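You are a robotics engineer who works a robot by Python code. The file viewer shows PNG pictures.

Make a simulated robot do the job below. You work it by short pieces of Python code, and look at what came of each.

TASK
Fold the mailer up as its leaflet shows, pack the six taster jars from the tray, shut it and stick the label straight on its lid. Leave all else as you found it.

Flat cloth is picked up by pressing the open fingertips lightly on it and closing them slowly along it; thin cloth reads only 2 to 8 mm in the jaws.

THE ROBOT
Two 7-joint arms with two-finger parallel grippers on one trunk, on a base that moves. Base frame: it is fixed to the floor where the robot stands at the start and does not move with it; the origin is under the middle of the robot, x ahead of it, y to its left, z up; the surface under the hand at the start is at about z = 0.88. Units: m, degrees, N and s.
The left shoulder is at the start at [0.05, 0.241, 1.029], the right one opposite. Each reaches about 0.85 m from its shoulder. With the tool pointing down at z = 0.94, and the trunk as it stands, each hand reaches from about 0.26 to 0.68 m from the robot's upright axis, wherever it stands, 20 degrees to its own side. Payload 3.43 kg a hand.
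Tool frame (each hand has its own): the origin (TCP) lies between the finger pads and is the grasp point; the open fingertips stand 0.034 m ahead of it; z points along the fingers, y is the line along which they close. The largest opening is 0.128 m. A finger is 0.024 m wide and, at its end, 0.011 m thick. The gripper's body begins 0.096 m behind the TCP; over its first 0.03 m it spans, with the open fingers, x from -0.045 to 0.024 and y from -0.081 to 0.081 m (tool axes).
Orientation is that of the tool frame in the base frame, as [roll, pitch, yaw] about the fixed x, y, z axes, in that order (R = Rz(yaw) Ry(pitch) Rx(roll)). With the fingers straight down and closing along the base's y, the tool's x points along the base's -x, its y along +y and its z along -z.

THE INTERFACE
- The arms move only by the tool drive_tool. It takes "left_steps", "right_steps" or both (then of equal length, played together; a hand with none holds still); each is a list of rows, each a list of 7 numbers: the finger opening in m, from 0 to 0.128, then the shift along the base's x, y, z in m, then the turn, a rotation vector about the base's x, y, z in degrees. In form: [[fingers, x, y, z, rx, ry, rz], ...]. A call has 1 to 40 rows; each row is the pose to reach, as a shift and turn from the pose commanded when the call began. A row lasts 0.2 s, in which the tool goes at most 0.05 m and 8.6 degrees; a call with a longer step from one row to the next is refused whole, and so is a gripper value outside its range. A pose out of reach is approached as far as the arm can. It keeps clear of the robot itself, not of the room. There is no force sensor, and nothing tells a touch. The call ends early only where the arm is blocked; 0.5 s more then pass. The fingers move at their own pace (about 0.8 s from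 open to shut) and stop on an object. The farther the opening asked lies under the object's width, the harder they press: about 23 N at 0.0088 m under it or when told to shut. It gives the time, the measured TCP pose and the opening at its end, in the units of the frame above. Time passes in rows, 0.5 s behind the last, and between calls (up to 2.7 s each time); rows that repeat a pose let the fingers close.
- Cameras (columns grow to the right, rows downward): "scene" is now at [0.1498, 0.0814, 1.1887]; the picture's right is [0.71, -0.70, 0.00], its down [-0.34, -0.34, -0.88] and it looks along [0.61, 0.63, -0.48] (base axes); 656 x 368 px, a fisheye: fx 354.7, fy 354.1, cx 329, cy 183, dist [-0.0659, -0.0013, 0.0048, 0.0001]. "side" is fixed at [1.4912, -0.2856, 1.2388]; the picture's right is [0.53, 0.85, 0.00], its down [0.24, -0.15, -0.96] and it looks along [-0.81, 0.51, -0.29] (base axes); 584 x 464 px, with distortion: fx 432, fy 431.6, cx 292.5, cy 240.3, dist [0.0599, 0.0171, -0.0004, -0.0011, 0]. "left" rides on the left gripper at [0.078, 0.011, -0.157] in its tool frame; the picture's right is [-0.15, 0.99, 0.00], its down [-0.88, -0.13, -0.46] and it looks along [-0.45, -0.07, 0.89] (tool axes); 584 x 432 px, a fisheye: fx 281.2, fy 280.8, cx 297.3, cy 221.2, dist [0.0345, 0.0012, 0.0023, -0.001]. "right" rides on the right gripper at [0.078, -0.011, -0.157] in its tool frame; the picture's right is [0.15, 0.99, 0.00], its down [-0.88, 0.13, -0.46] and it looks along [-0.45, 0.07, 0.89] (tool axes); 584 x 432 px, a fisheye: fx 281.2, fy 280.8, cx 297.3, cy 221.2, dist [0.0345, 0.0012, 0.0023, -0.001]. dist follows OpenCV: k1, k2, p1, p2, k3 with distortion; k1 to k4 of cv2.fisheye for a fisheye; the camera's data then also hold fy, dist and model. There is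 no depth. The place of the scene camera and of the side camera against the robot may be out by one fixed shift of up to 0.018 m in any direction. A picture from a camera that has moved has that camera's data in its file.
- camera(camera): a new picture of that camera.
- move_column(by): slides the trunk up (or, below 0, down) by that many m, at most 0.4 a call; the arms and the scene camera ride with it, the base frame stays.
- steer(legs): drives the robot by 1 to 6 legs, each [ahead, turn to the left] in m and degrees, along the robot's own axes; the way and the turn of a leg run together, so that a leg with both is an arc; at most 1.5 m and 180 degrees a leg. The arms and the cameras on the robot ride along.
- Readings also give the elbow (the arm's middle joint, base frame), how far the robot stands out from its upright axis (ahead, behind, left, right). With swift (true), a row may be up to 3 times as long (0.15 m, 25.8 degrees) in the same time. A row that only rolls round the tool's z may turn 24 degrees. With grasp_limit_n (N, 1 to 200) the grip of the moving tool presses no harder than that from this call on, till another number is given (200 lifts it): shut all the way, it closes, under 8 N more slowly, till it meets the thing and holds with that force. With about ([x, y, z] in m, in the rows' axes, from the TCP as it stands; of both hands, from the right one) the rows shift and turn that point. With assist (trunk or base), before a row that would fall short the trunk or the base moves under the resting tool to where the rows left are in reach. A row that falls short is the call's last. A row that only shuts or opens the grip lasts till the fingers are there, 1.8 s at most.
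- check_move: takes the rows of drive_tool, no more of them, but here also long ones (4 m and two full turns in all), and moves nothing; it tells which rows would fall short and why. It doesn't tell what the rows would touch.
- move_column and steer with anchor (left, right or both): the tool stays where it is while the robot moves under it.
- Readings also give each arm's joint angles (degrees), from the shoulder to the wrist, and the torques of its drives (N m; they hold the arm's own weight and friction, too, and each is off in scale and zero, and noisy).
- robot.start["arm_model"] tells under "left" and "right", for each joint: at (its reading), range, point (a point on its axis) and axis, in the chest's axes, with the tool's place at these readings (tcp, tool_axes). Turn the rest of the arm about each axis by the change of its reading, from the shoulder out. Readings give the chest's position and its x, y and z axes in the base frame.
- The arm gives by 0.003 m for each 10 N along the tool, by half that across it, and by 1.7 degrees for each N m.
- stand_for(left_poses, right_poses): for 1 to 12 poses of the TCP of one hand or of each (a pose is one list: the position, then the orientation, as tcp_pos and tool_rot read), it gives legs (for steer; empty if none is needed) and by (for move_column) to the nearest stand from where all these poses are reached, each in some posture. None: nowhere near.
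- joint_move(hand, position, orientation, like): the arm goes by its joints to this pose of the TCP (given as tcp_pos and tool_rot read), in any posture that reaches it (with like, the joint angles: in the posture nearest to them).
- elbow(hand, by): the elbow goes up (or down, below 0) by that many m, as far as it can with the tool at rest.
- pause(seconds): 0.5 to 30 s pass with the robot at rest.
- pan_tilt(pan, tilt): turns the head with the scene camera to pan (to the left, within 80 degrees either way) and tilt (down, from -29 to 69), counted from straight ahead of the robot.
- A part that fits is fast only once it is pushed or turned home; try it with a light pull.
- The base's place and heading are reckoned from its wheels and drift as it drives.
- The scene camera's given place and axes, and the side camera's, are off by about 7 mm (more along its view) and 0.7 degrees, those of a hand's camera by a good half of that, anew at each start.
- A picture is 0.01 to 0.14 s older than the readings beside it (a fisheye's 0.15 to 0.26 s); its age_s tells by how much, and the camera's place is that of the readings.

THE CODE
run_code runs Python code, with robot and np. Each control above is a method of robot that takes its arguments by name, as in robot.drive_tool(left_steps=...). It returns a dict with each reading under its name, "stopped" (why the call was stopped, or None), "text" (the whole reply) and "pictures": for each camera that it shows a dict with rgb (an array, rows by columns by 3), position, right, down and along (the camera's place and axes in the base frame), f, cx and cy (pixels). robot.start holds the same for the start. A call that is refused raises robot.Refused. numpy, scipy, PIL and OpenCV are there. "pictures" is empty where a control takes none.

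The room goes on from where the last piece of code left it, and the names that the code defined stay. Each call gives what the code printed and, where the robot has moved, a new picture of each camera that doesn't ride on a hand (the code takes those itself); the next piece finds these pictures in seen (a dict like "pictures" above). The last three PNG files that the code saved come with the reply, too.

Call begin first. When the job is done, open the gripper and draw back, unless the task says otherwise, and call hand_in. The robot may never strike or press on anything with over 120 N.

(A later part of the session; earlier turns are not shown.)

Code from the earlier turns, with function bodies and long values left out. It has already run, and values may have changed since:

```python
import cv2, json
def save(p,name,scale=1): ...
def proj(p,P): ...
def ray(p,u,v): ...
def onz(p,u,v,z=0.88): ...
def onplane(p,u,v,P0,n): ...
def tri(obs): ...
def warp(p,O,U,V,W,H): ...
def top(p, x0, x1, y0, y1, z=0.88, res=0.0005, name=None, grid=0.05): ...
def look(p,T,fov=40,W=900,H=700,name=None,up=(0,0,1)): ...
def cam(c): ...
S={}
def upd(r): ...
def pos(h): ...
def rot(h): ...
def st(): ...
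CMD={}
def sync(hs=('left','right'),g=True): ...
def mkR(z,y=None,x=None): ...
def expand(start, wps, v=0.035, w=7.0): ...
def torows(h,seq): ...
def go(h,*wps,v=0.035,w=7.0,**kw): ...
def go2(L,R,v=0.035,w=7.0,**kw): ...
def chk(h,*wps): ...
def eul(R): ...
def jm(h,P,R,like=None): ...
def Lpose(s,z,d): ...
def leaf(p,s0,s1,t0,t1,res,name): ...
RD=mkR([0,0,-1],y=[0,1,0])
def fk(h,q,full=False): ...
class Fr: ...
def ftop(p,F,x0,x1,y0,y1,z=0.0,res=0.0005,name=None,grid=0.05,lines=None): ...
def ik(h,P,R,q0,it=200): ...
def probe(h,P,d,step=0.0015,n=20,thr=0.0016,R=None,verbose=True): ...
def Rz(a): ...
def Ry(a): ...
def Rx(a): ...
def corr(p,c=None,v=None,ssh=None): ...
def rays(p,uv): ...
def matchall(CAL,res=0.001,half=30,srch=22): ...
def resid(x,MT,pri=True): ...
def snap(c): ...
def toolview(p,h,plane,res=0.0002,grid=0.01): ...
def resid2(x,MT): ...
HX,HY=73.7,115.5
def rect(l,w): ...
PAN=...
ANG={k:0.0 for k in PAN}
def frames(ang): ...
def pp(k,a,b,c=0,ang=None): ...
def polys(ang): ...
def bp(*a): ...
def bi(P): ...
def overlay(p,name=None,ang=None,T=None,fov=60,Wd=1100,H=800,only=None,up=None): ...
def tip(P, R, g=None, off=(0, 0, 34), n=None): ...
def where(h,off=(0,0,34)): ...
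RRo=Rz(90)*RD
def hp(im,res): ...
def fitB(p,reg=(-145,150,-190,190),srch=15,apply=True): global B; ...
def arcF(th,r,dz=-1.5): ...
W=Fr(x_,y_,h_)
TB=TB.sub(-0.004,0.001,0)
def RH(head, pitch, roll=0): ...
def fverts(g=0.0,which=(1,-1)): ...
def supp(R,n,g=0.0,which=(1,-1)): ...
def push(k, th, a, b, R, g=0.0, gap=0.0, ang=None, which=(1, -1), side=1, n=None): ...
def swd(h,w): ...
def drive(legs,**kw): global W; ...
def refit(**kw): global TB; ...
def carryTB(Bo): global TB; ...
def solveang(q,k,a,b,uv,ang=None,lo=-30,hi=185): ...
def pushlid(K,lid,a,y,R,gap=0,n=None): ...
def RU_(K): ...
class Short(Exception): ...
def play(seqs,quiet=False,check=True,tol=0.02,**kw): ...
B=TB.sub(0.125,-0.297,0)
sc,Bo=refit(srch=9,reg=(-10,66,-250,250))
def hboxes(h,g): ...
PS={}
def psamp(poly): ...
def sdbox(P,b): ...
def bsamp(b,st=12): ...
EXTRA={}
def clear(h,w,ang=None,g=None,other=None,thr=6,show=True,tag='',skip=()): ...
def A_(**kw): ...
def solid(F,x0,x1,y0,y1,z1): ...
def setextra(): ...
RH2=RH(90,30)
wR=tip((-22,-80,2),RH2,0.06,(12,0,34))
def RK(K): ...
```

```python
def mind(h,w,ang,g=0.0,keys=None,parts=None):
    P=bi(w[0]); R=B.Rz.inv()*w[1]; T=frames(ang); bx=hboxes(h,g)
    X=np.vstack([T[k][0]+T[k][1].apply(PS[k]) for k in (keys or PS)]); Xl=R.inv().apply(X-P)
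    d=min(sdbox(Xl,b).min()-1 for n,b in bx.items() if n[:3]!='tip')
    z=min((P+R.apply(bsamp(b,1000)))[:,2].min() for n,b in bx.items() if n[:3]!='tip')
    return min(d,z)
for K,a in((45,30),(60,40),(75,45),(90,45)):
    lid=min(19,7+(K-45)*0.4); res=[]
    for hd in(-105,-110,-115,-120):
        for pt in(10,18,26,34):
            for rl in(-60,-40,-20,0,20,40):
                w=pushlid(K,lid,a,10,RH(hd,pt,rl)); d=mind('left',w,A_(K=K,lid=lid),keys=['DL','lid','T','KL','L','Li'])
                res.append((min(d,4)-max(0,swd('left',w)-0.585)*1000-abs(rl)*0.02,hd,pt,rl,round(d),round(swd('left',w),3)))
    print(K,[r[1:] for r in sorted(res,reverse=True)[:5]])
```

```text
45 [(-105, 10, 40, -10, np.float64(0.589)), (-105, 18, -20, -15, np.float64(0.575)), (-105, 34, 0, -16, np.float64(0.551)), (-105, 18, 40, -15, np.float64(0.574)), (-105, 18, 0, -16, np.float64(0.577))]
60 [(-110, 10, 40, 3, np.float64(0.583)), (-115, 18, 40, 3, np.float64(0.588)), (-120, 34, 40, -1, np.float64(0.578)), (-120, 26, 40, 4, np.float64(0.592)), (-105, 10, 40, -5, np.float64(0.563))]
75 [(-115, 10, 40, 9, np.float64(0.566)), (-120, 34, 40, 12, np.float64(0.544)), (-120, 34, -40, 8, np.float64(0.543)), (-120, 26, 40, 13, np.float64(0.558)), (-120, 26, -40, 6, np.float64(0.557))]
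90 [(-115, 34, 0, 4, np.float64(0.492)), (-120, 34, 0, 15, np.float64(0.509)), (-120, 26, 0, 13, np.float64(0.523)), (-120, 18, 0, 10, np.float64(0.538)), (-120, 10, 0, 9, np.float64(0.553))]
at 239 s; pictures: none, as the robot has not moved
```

```python
def wK(K,gap=0):
    f=lambda v: np.interp(K,[45,60,75,90,130],v); lid=f([7,12,17,19,19])
    w=pushlid(K,lid,f([35,42,45,45,45]),f([58,38,15,0,0]),RH(f([-107,-113,-118,-120,-116]),f([16,20,28,30,30]),f([20,30,30,15,0])),gap=gap)
    return (w[0],w[1],0.0),A_(K=K,lid=lid)
for K in(45,52,60,68,75,90,110,130): w,A=wK(K); clear('left',w,A,other=wR,tag='L%d'%K)
w0,_=wK(45,8); wa=(w0[0]+B.v(0.02,0.13,0.0),B.R(RH(-95,25,10)),0.0); clear('left',wa,tag='pre')
go('right',tip((-22,-85,100),RH(90,45),0.06,(12,0,34)),tip((-22,-80,40),RH2,0.06,(12,0,34)),tip((-22,-80,8),RH2,0.06,(12,0,34)))
print(S['right_joint torques'])
go('right',tip((-22,-80,-6),RH2,0.06,(12,0,34),n=4)); print(S['right_joint torques'],where('right',(12,0,34)))
chk('left',wa,w0)
```

```text
L45 sw 0.59 lid/tip- 0, lid/fin- 0, DL/tip- 5, DL/fin- 0
L52 sw 0.59 lid/tip- 1, lid/fin- 4, DL/fin- 5
L60 sw 0.58 lid/tip- 1
L68 sw 0.56 lid/tip- -0, DL/rail 2
L75 sw 0.55 lid/tip- -1, DL/rail 0
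L90 sw 0.52 lid/tip- -1
L110 sw 0.47 lid/tip- -1
L130 sw 0.44 lid/tip- -1
pre sw 0.59 
right at [0.4019 0.6044 0.9175] err mm [-0.1 -0.3  1.1] rerr [-0.   0.1  0.3] open 0.0597 q [53.9, 67.3, -83.1, 117.6, 126.2, -35.7, -76.2]
[8.63, 3.97, 5.94, 2.81, 0.48, 0.26, -0.12]
right at [0.4014 0.6056 0.9096] err mm [-0.6  0.9  7.2] rerr [0.6 0.1 0.3] open 0.0597 q [54.3, 66.5, -85.1, 116.3, 128.5, -34.7, -79.3]
[4.32, 4.6, 1.72, -0.96, -1.21, -0.32, -0.25] [-22.4698 -78.7247   1.4547]
every row is in reach
at 242 s; pictures: scene, side
```

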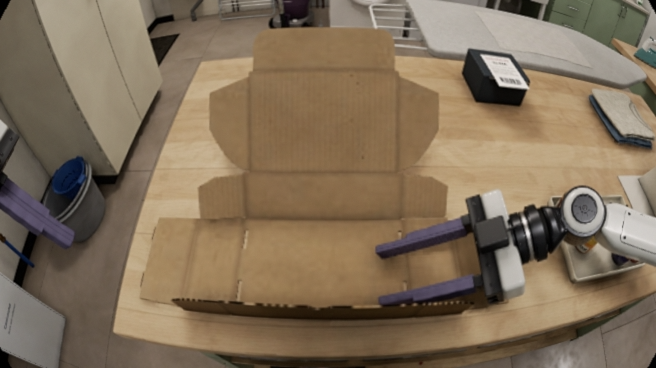

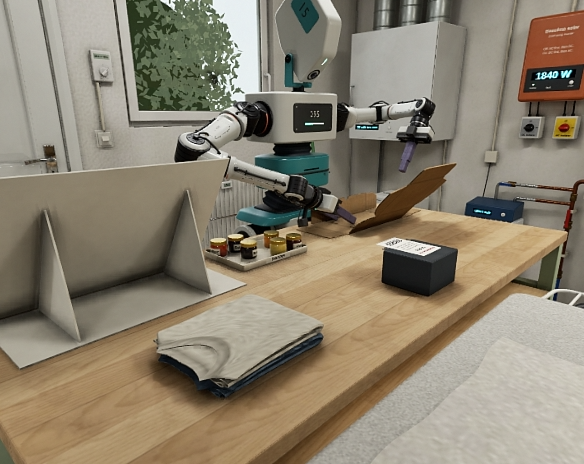

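```python
def force(h,t0,off=(0,0,34)):
    p,Rc,pts,axs=fk(h,S[h+'_joint angles'],True); p=p+Rc@np.array(off)/1000
    J=np.cross(axs,p-pts); dt=np.array(S[h+'_joint torques'])-np.array(t0)
    F,res,_,_=np.linalg.lstsq(J,-dt,rcond=None); return np.round(B.Rz.inv().apply(F),1),np.round(J@F+dt,2)
print(force('right',[8.63, 3.97, 5.94, 2.81, 0.48, 0.26, -0.12]))
go('right',tip((-22,-80,-8),RH2,0.06,(12,0,34),n=2)); print(force('right',[8.63, 3.97, 5.94, 2.81, 0.48, 0.26, -0.12]))
go('left',wa,w0,v=0.025)
go('left',*[wK(K)[0] for K in range(48,101,4)],v=0.015); robot.pause(seconds=0.5)
ANG.update(K=100,lid=19)
sc=snap('scene'); qs=overlay(sc,'a.png',fov=95,T=(30,0,80)); qr=overlay(snap('right'),'b.png',T=(10,-60,40),fov=100); ql=overlay(snap('left'),'c.png',T=(60,80,40),fov=100)
```

```text
(array([-1.5, -2.4, 15.2]), array([-0.19, -0.12,  0.28, -0.23,  0.18, -0.36, -0.13]))
right at [0.4012 0.6054 0.9094] err mm [-0.8  0.7  9. ] rerr [ 0.8  0.1 -0. ] open 0.0597 q [53.8, 66.6, -84.8, 116.2, 129.0, -34.7, -80.1]
(array([-1.3, -2.7, 19.6]), array([-0.15, -0.12,  0.29, -0.2 ,  0.  , -0.39, -0.21]))
left at [0.5427 0.8387 0.9544] err mm [-0.8 -0.8  1.8] rerr [ 0.   0.  -0.2] open 0.0 q [65.6, 19.6, -65.0, 29.4, 136.8, -96.4, -124.6]
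left at [0.4519 0.7505 1.0123] err mm [1.1 0.1 2.1] rerr [ 0.1 -0.3  0.1] open 0.0 q [69.4, 33.8, -72.0, 79.8, 130.9, -80.0, -92.2]
at 251 s; pictures: scene, side, a.png, b.png, c.png
```

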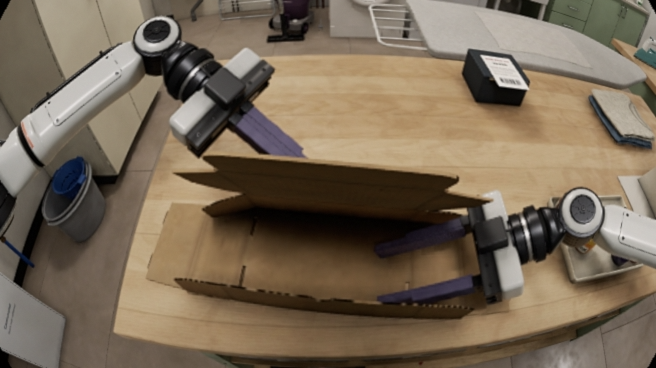

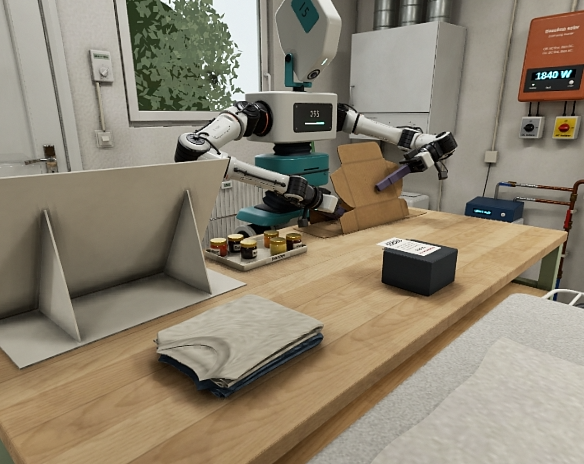

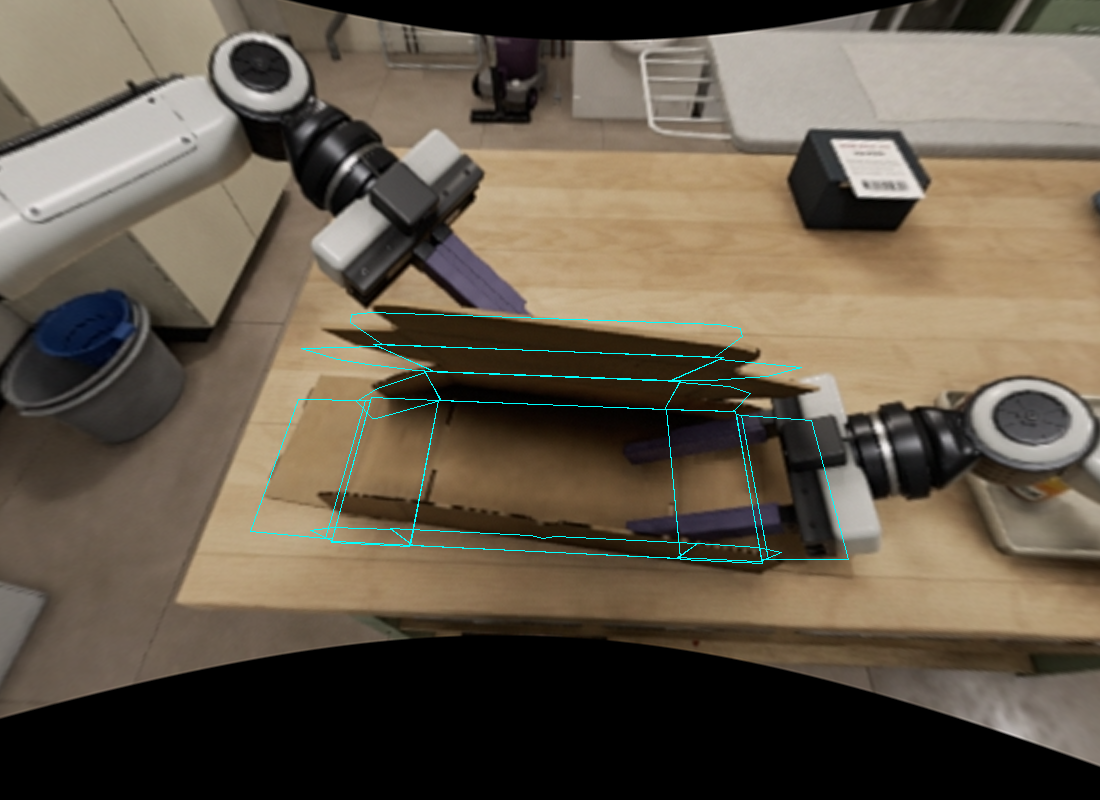

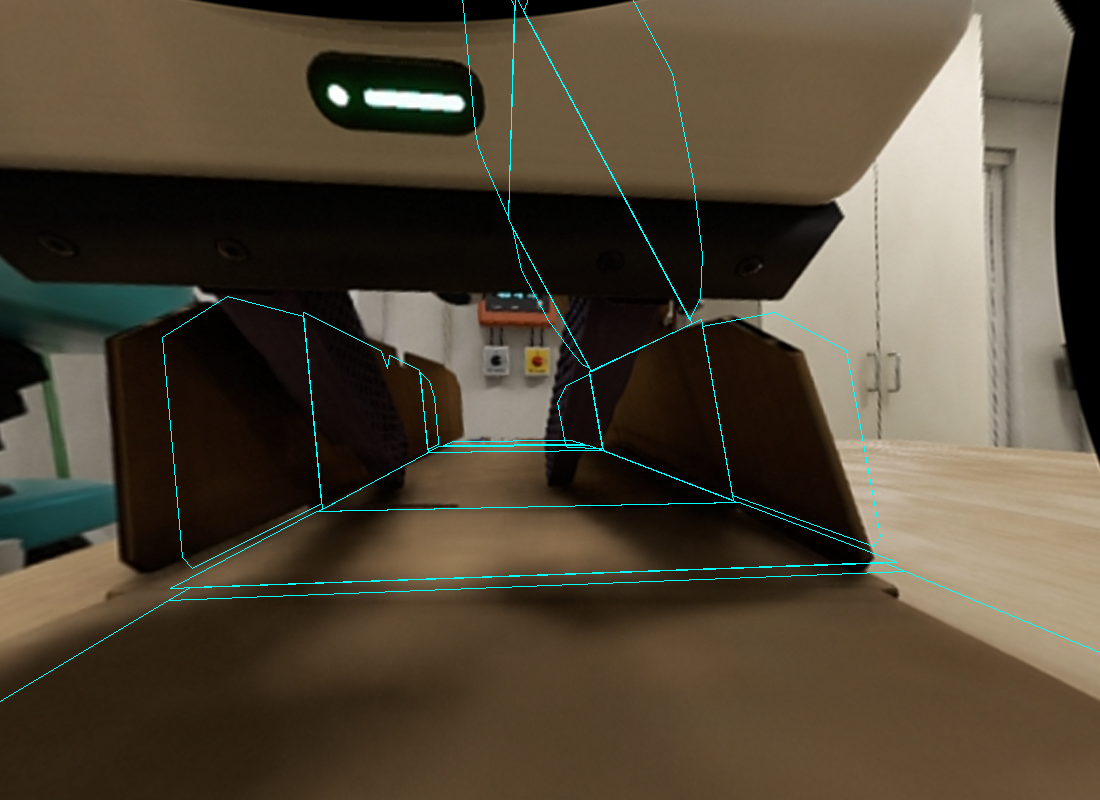

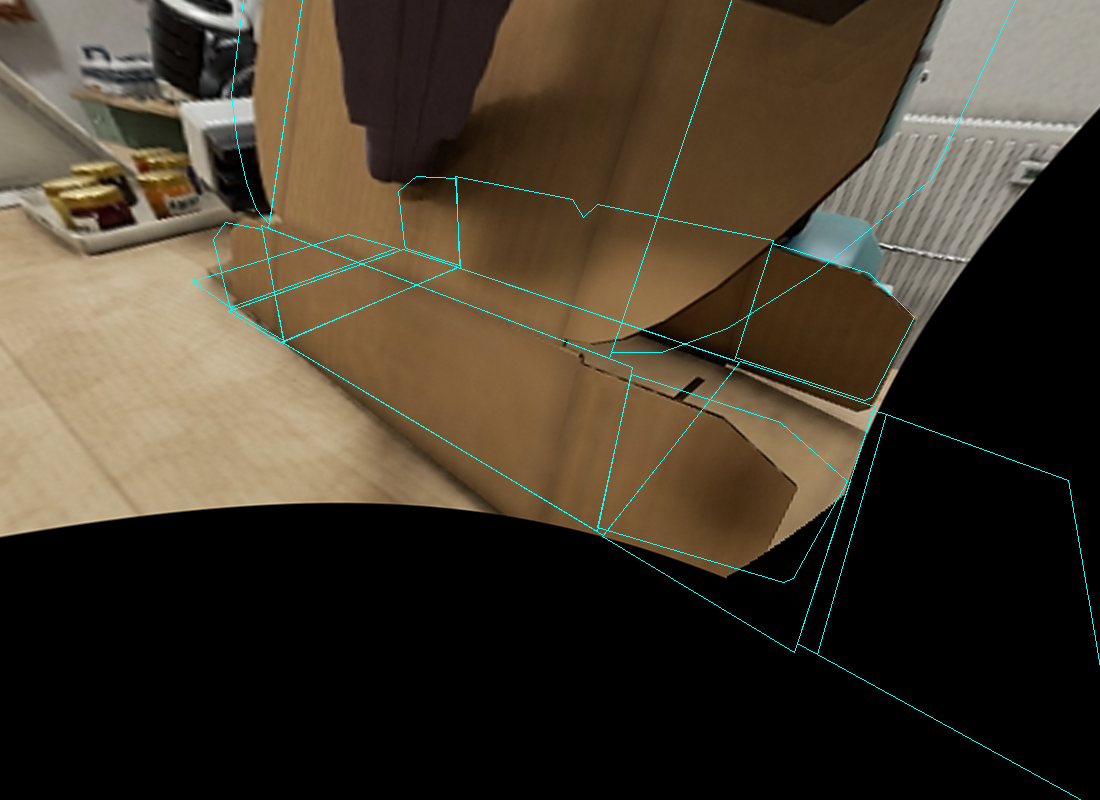

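```python
Bo=B; B=B.sub(0.006,-0.008,-6); fitB(sc,srch=9,reg=(-10,60,-60,260))
print(where('left'))
qs=overlay(sc,'a.png',fov=95,T=(30,0,80),ang=A_(K=105,lid=15)); ql=overlay(ql,'c.png',T=(60,80,40),fov=100,ang=A_(K=105,lid=15)); qr=overlay(qr,'b.png',T=(10,-60,40),fov=100,ang=A_(K=105,lid=15))
```

```text
fit ncc 0.72 moved [4.3 2.6] 1.09 in W [0.3841 0.0001] -5.85
[ 36.9902   8.8278 114.2271]
at 251 s; pictures: a.png, c.png, b.png
```

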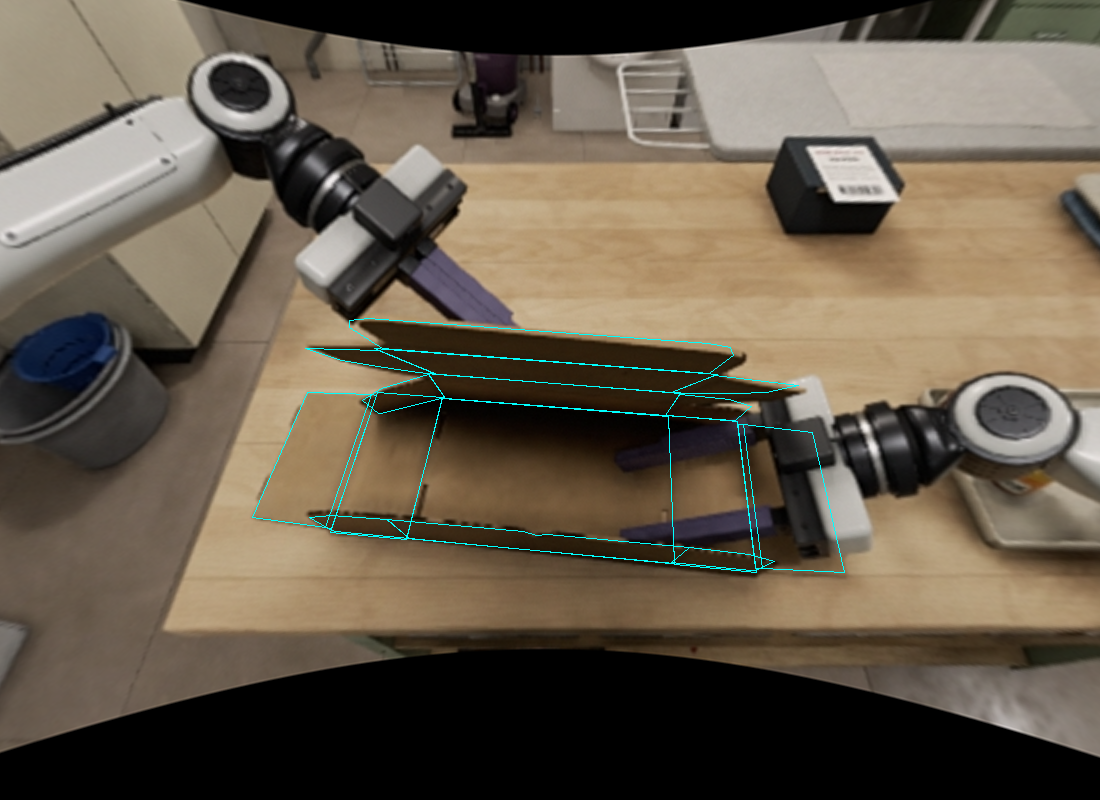

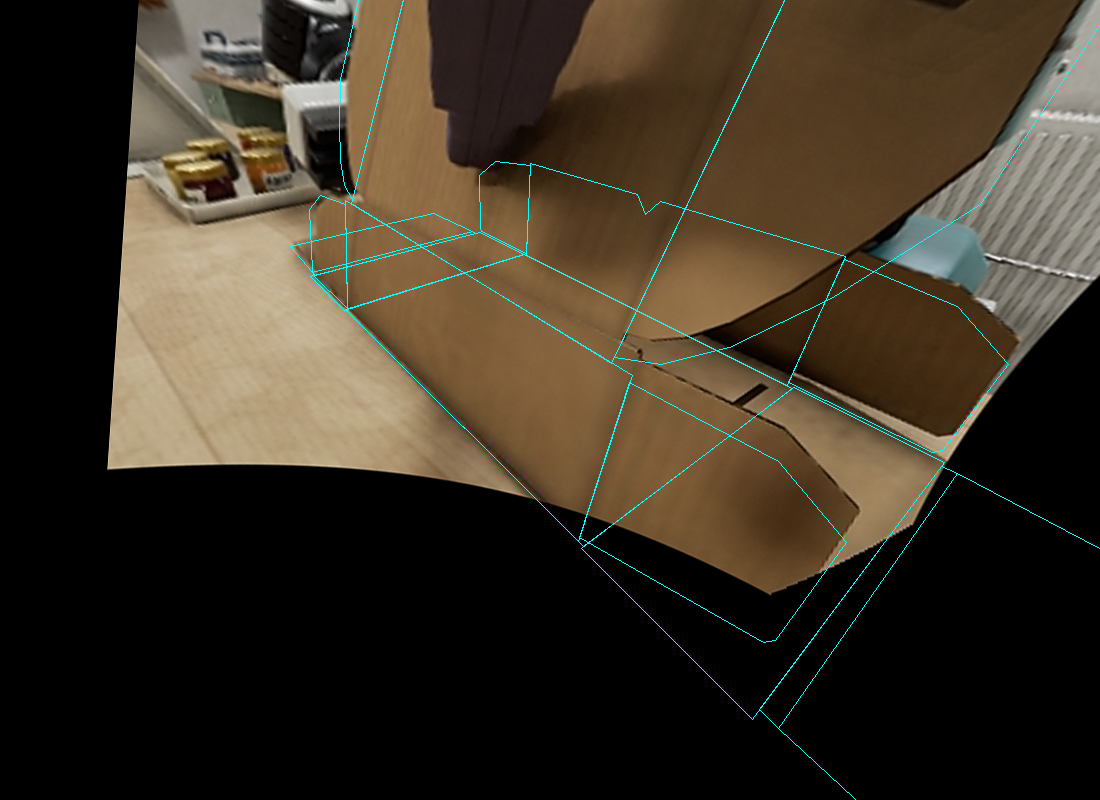

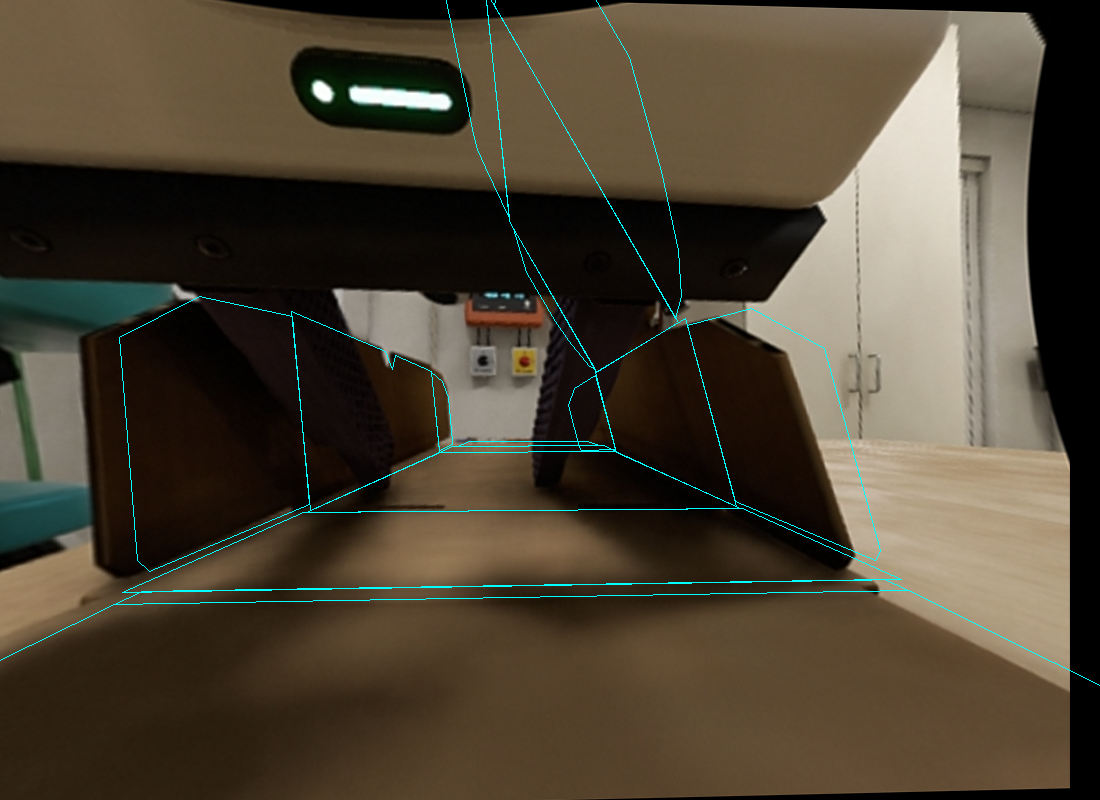

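```python
def cmdtip(h,off=(0,0,34)): return bi(CMD[h][0]+CMD[h][1].apply(np.array(off)/1000))
def cmdR(h): return B.Rz.inv()*CMD[h][1]
P0=cmdtip('left'); R0=cmdR('left'); C0=np.array([HX,0,1.])
def arcK(d): return tip(C0+Ry(-d).apply(P0-C0),R0,0.0)
go('left',*[arcK(d) for d in range(3,25,3)],v=0.015); robot.pause(seconds=0.5)
A=A_(K=132,lid=12); overlay(snap('right'),'a.png',T=(10,-60,40),fov=100,ang=A)
go('left',*[arcK(d) for d in range(18,-37,-6)],v=0.015); robot.pause(seconds=0.5)
ANG.update(K=90,lid=8); sc=snap('scene'); fitB(sc,srch=9,reg=(-10,60,-60,260))
qs=overlay(sc,'b.png',fov=95,T=(30,0,80)); qr=overlay(snap('right'),'c.png',T=(10,-60,40),fov=100)
```

```text
left at [0.4112 0.7433 0.9878] err mm [ 1.8 -0.3  2.7] rerr [-0.1 -0.4  0.1] open 0.0 q [66.0, 39.6, -74.0, 90.7, 130.3, -73.8, -91.5]
left at [0.5224 0.7616 1.0143] err mm [-0.  -0.6  3. ] rerr [-0.1 -0.1 -0.4] open 0.0 q [74.4, 20.3, -71.9, 52.0, 131.0, -90.9, -101.2]
fit ncc 0.67 moved [-3.  1.] 0.74 in W [0.3812 0.0014] -5.11
at 256 s; pictures: scene, side, a.png, b.png, c.png
```

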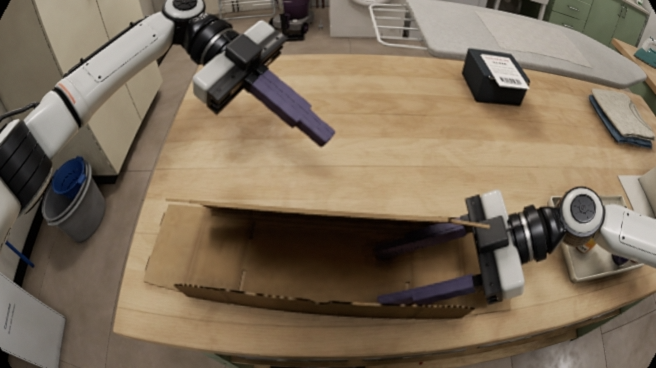

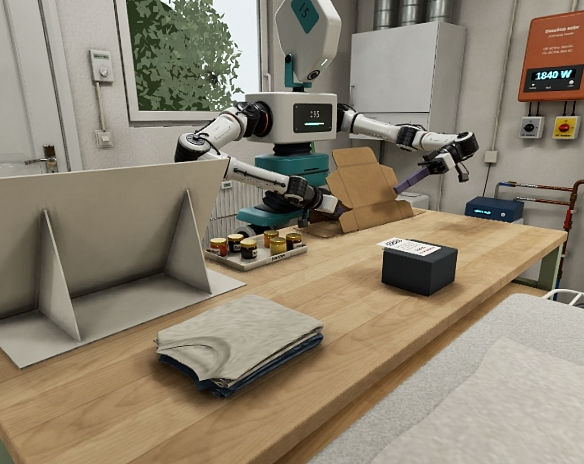

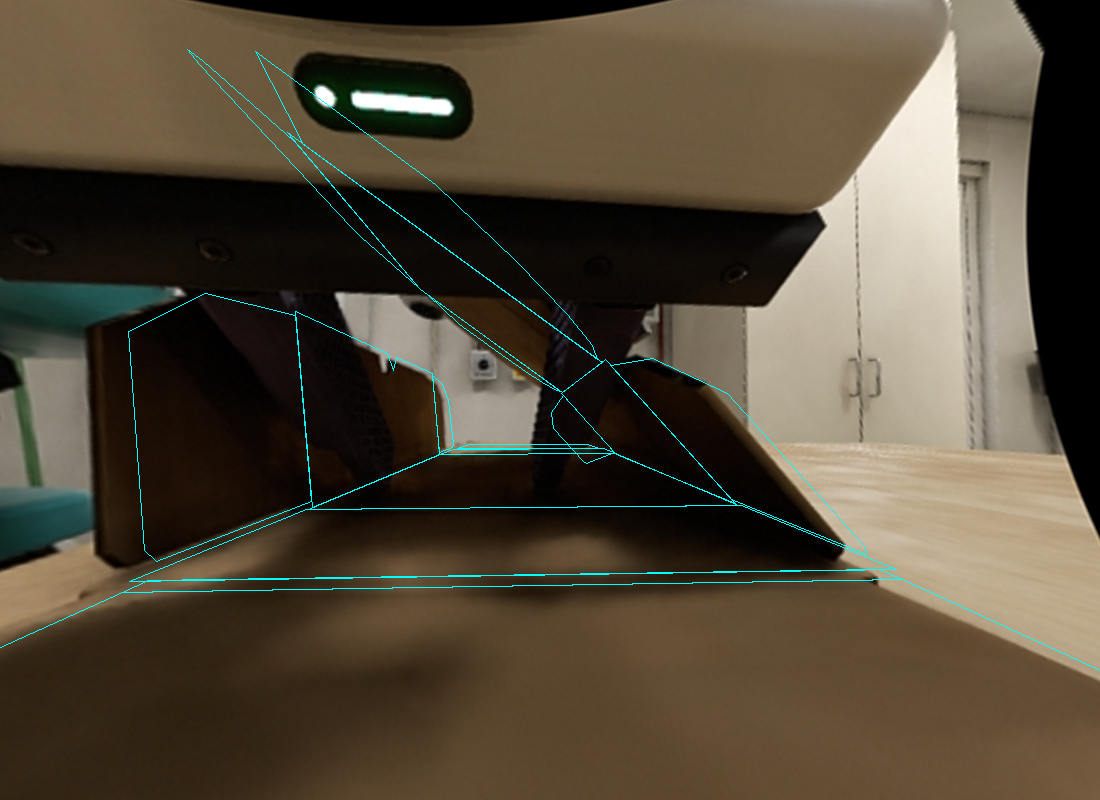

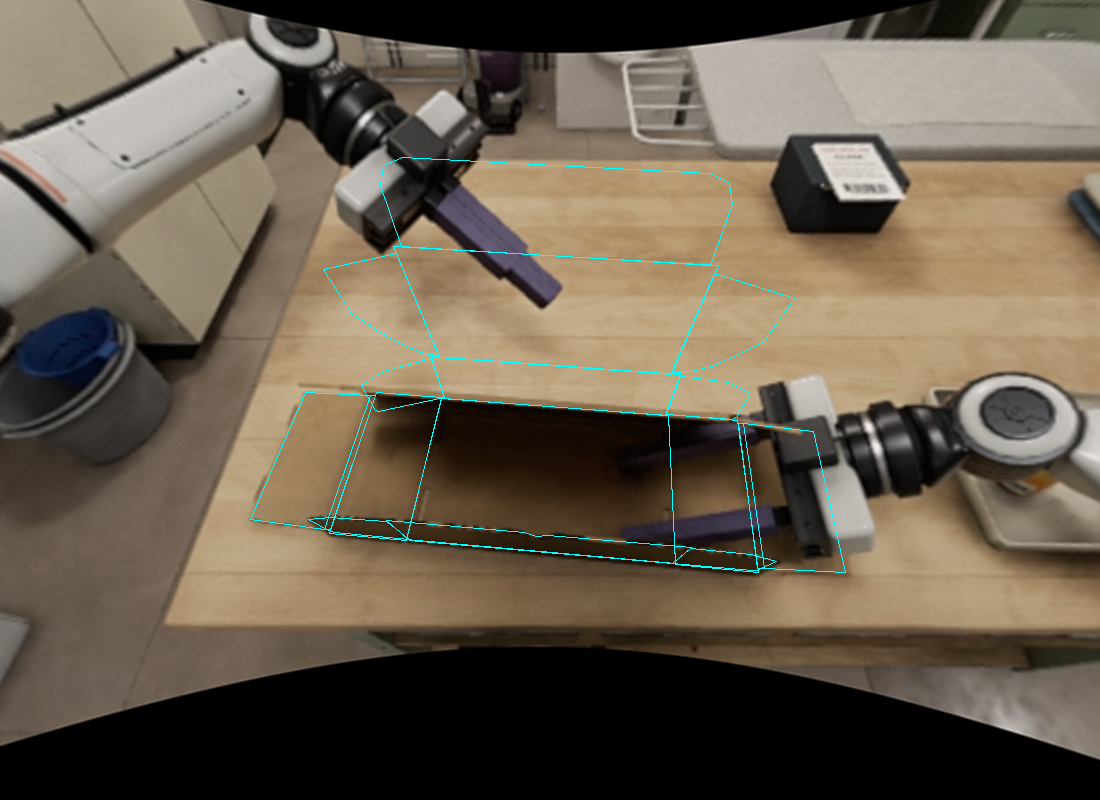

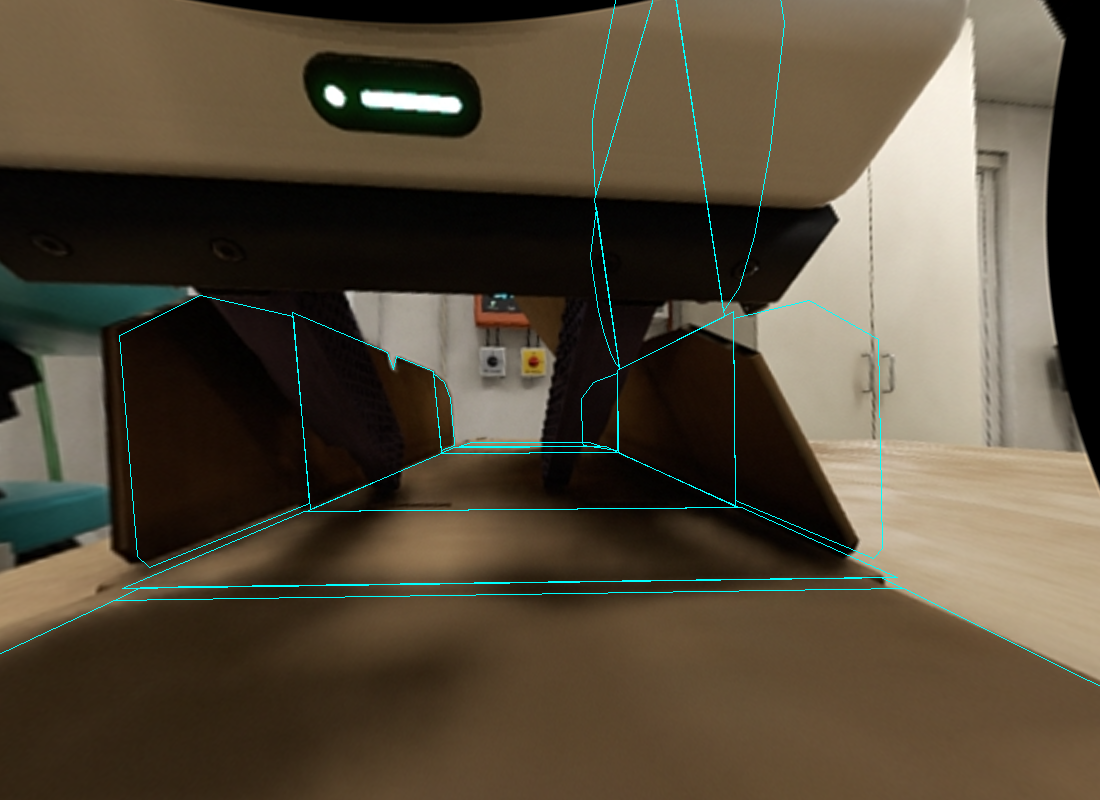

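```python
P0=cmdtip('right',(12,0,34)); R0=cmdR('right'); print(P0)
go('right',tip(P0+[0,0,12],R0,None,(12,0,34),n=3),tip(P0+[0,-45,28],R0,None,(12,0,34)),tip(P0+[0,-110,90],R0,None,(12,0,34)),v=0.012)
robot.pause(seconds=0.5); sc=snap('scene'); fitB(sc,srch=9,reg=(-10,60,-260,260))
qs=overlay(sc,'b.png',fov=95,T=(30,0,80)); qr=overlay(snap('right'),'c.png',T=(10,-60,40),fov=100)
```

```text
[-24.0797 -77.3485  -8.    ]
right at [0.421  0.4966 0.9915] err mm [-0.3  0.2  1.1] rerr [-0.2 -0.   0.1] open 0.0596 q [56.0, 86.6, -74.3, 118.0, 142.9, -54.1, -87.1]
fit ncc 0.75 moved [-1.2 -1.4] -0.18 in W [0.3799 0.0002] -5.29
at 261 s; pictures: scene, side, b.png, c.png
```

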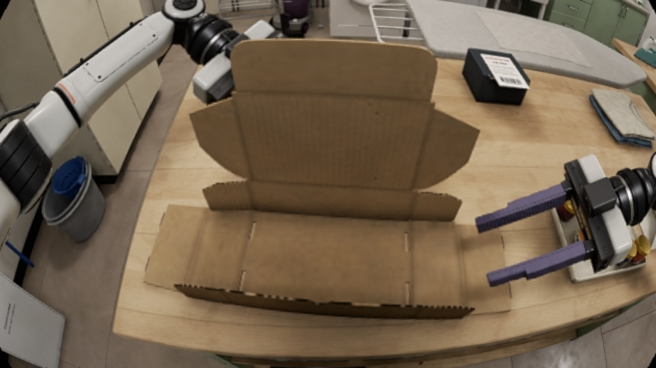

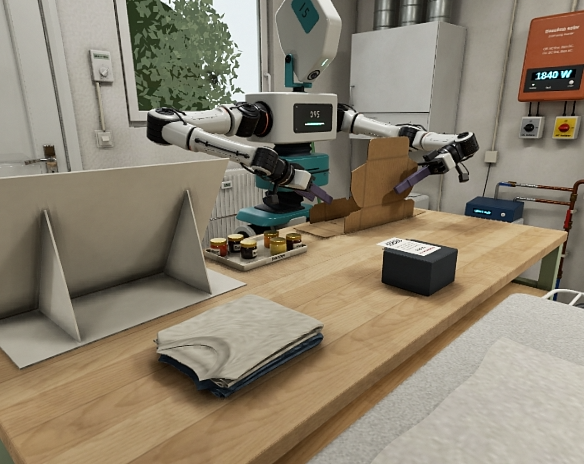

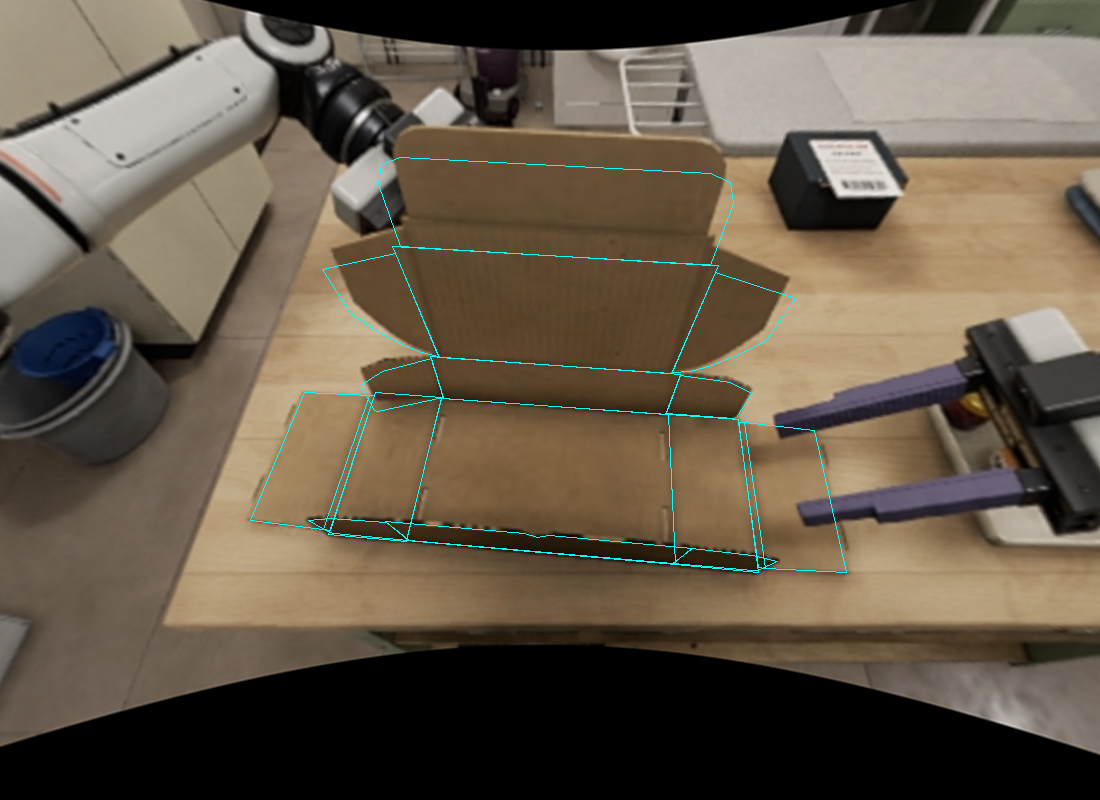

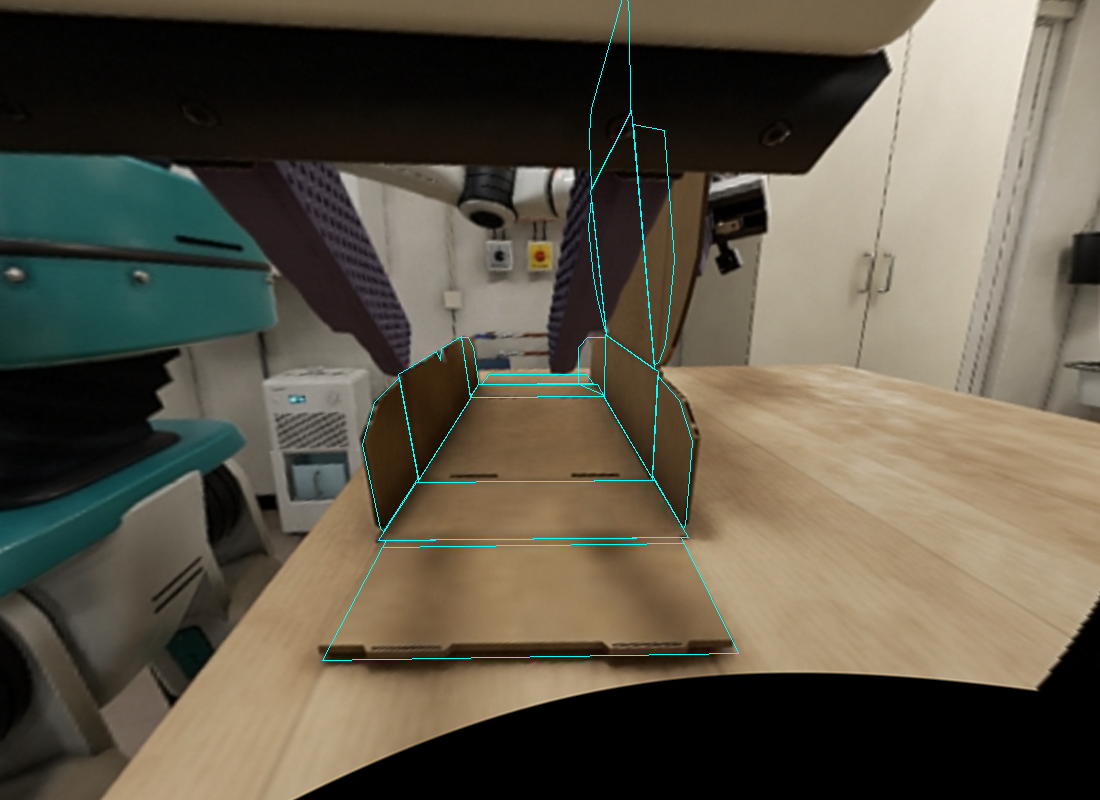

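```python
ANG.update(K=88,lid=2,T=0,KL=10,F=84)
P0=cmdtip('left'); R0=cmdR('left')
go('left',tip(P0+[8,120,0],RH(-108,30),0.0),tip((110,230,110),RH(-90,40),0.0),tip((40,250,90),RH(-90,45),0.0))
def earpush(k,th,R,a=50,z=24,gap=0,n=None):
    b=-z if k in('FR','KL') else z
    w=push(k,th,a,b,R,gap=gap,n=n); return (w[0],w[1],0.0)+w[3:]
wRh=tip((-5,-35,2),RD,0.11)
clear('right',wRh,skip=('base',),tag='hold')
for k,sg in(('FL',1),('KL',-1)):
    for th in(0,20,45,70,90,110,128):
        R=RH(-90-sg*np.interp(th,[0,60,128],[-8,10,20]),50); w=earpush(k,th,R); clear('left',w,A_(**{k:th}),other=wRh,tag='%s %d'%(k,th))
```

```text
left at [0.3976 0.9812 0.9959] err mm [-0.1 -1.9  0.9] rerr [-0.1 -0.2  0.1] open 0.0 q [70.3, 69.8, -72.8, 92.1, 127.3, -77.5, -79.1]
hold sw 0.39 
FL 0 sw 0.28 FL/tip+ 0
FL 20 sw 0.31 FL/tip+ 1
FL 45 sw 0.35 FL/tip+ -0
FL 70 sw 0.37 FL/tip+ -0
FL 90 sw 0.39 FL/tip+ 0
FL 110 sw 0.39 FL/tip- 0, DL/rail -2
FL 128 sw 0.39 FL/tip- 0, DL/rail -7
KL 0 sw 0.49 KL/tip- 0
KL 20 sw 0.45 KL/tip- -0
KL 45 sw 0.41 KL/tip- -1
KL 70 sw 0.37 KL/tip- -1
KL 90 sw 0.35 KL/tip- 0
KL 110 sw 0.34 KL/tip+ 0
KL 128 sw 0.33 KL/tip+ 0
at 263 s; pictures: scene, side
```

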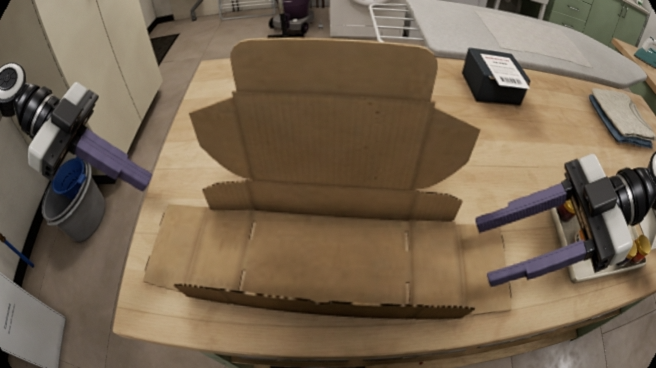

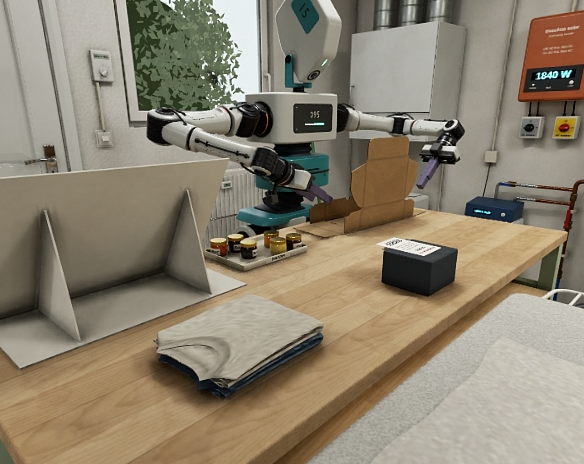

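```python
def Rear(k,th):
    s=1 if k[1]=='L' else -1
    hd=np.interp(th,[0,60,128],[-78,-88,-92]) if k[0]=='F' else np.interp(th,[0,60,128],[-98,-80,-70])
    return RH(s*hd,50)
go('right',tip((-22,-190,130),RH(90,60),0.11),tip((-5,-60,130),RD,0.11),tip((-5,-35,90),RD,0.11),tip((-5,-35,10),RD,0.11))
t0=S['right_joint torques']; go('right',tip((-5,-35,-5),RD,0.11,n=4)); print(force('right',t0))
k='FL'; w=earpush(k,0,Rear(k,0),gap=10)
go('left',(w[0]+B.v(0,0.045,0.07),w[1],0.0),w)
go('left',*[earpush(k,t,Rear(k,t)) for t in list(range(0,127,9))+[127]],v=0.015); robot.pause(seconds=0.5)
overlay(snap('left'),'a.png',T=(-40,110,30),fov=80,ang=A_(FL=127))
go('left',*[earpush(k,t,Rear(k,t)) for t in range(115,60,-10)],tip((-30,190,50),RH(-90,55),0.0),v=0.02); robot.pause(seconds=0.5)
ANG['FL']=85; ql=overlay(snap('left'),'b.png',T=(-40,110,30),fov=80); qs=overlay(snap('scene'),'c.png',T=(-20,100,30),fov=55)
```

```text
right at [0.4063 0.6707 0.9269] err mm [-0.3 -0.2  1.9] rerr [-0.3  0.1  0.1] open 0.1104 q [82.4, 20.8, -91.4, 109.3, 82.0, -88.7, 93.7]
right at [0.4062 0.6707 0.9169] err mm [-0.4 -0.2  6.9] rerr [ 0.  -0.1  0.2] open 0.11 q [81.3, 20.8, -92.1, 108.9, 80.6, -87.7, 93.3]
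(array([-0.8, -0.8, 14.9]), array([-0.17,  0.38,  0.14,  0.48, -0.38,  0.26, -0.01]))
left at [0.2694 0.8676 0.9313] err mm [-1.1 -2.   1.9] rerr [-0.2  0.1 -0.4] open 0.0 q [56.5, 88.2, -80.9, 136.1, 102.1, -43.3, -49.8]
left at [0.3581 0.813  0.9389] err mm [ 0.1 -1.2  2. ] rerr [-0.1 -0.1  0.2] open 0.0 q [66.3, 62.2, -80.8, 119.1, 104.7, -56.1, -50.5]
left at [0.3404 0.9065 0.9601] err mm [ 0.5 -1.   1.2] rerr [-0.2 -0.1 -0.1] open 0.0 q [67.3, 74.3, -75.8, 117.6, 110.8, -65.7, -59.7]
at 280 s; pictures: scene, side, a.png, b.png, c.png
```

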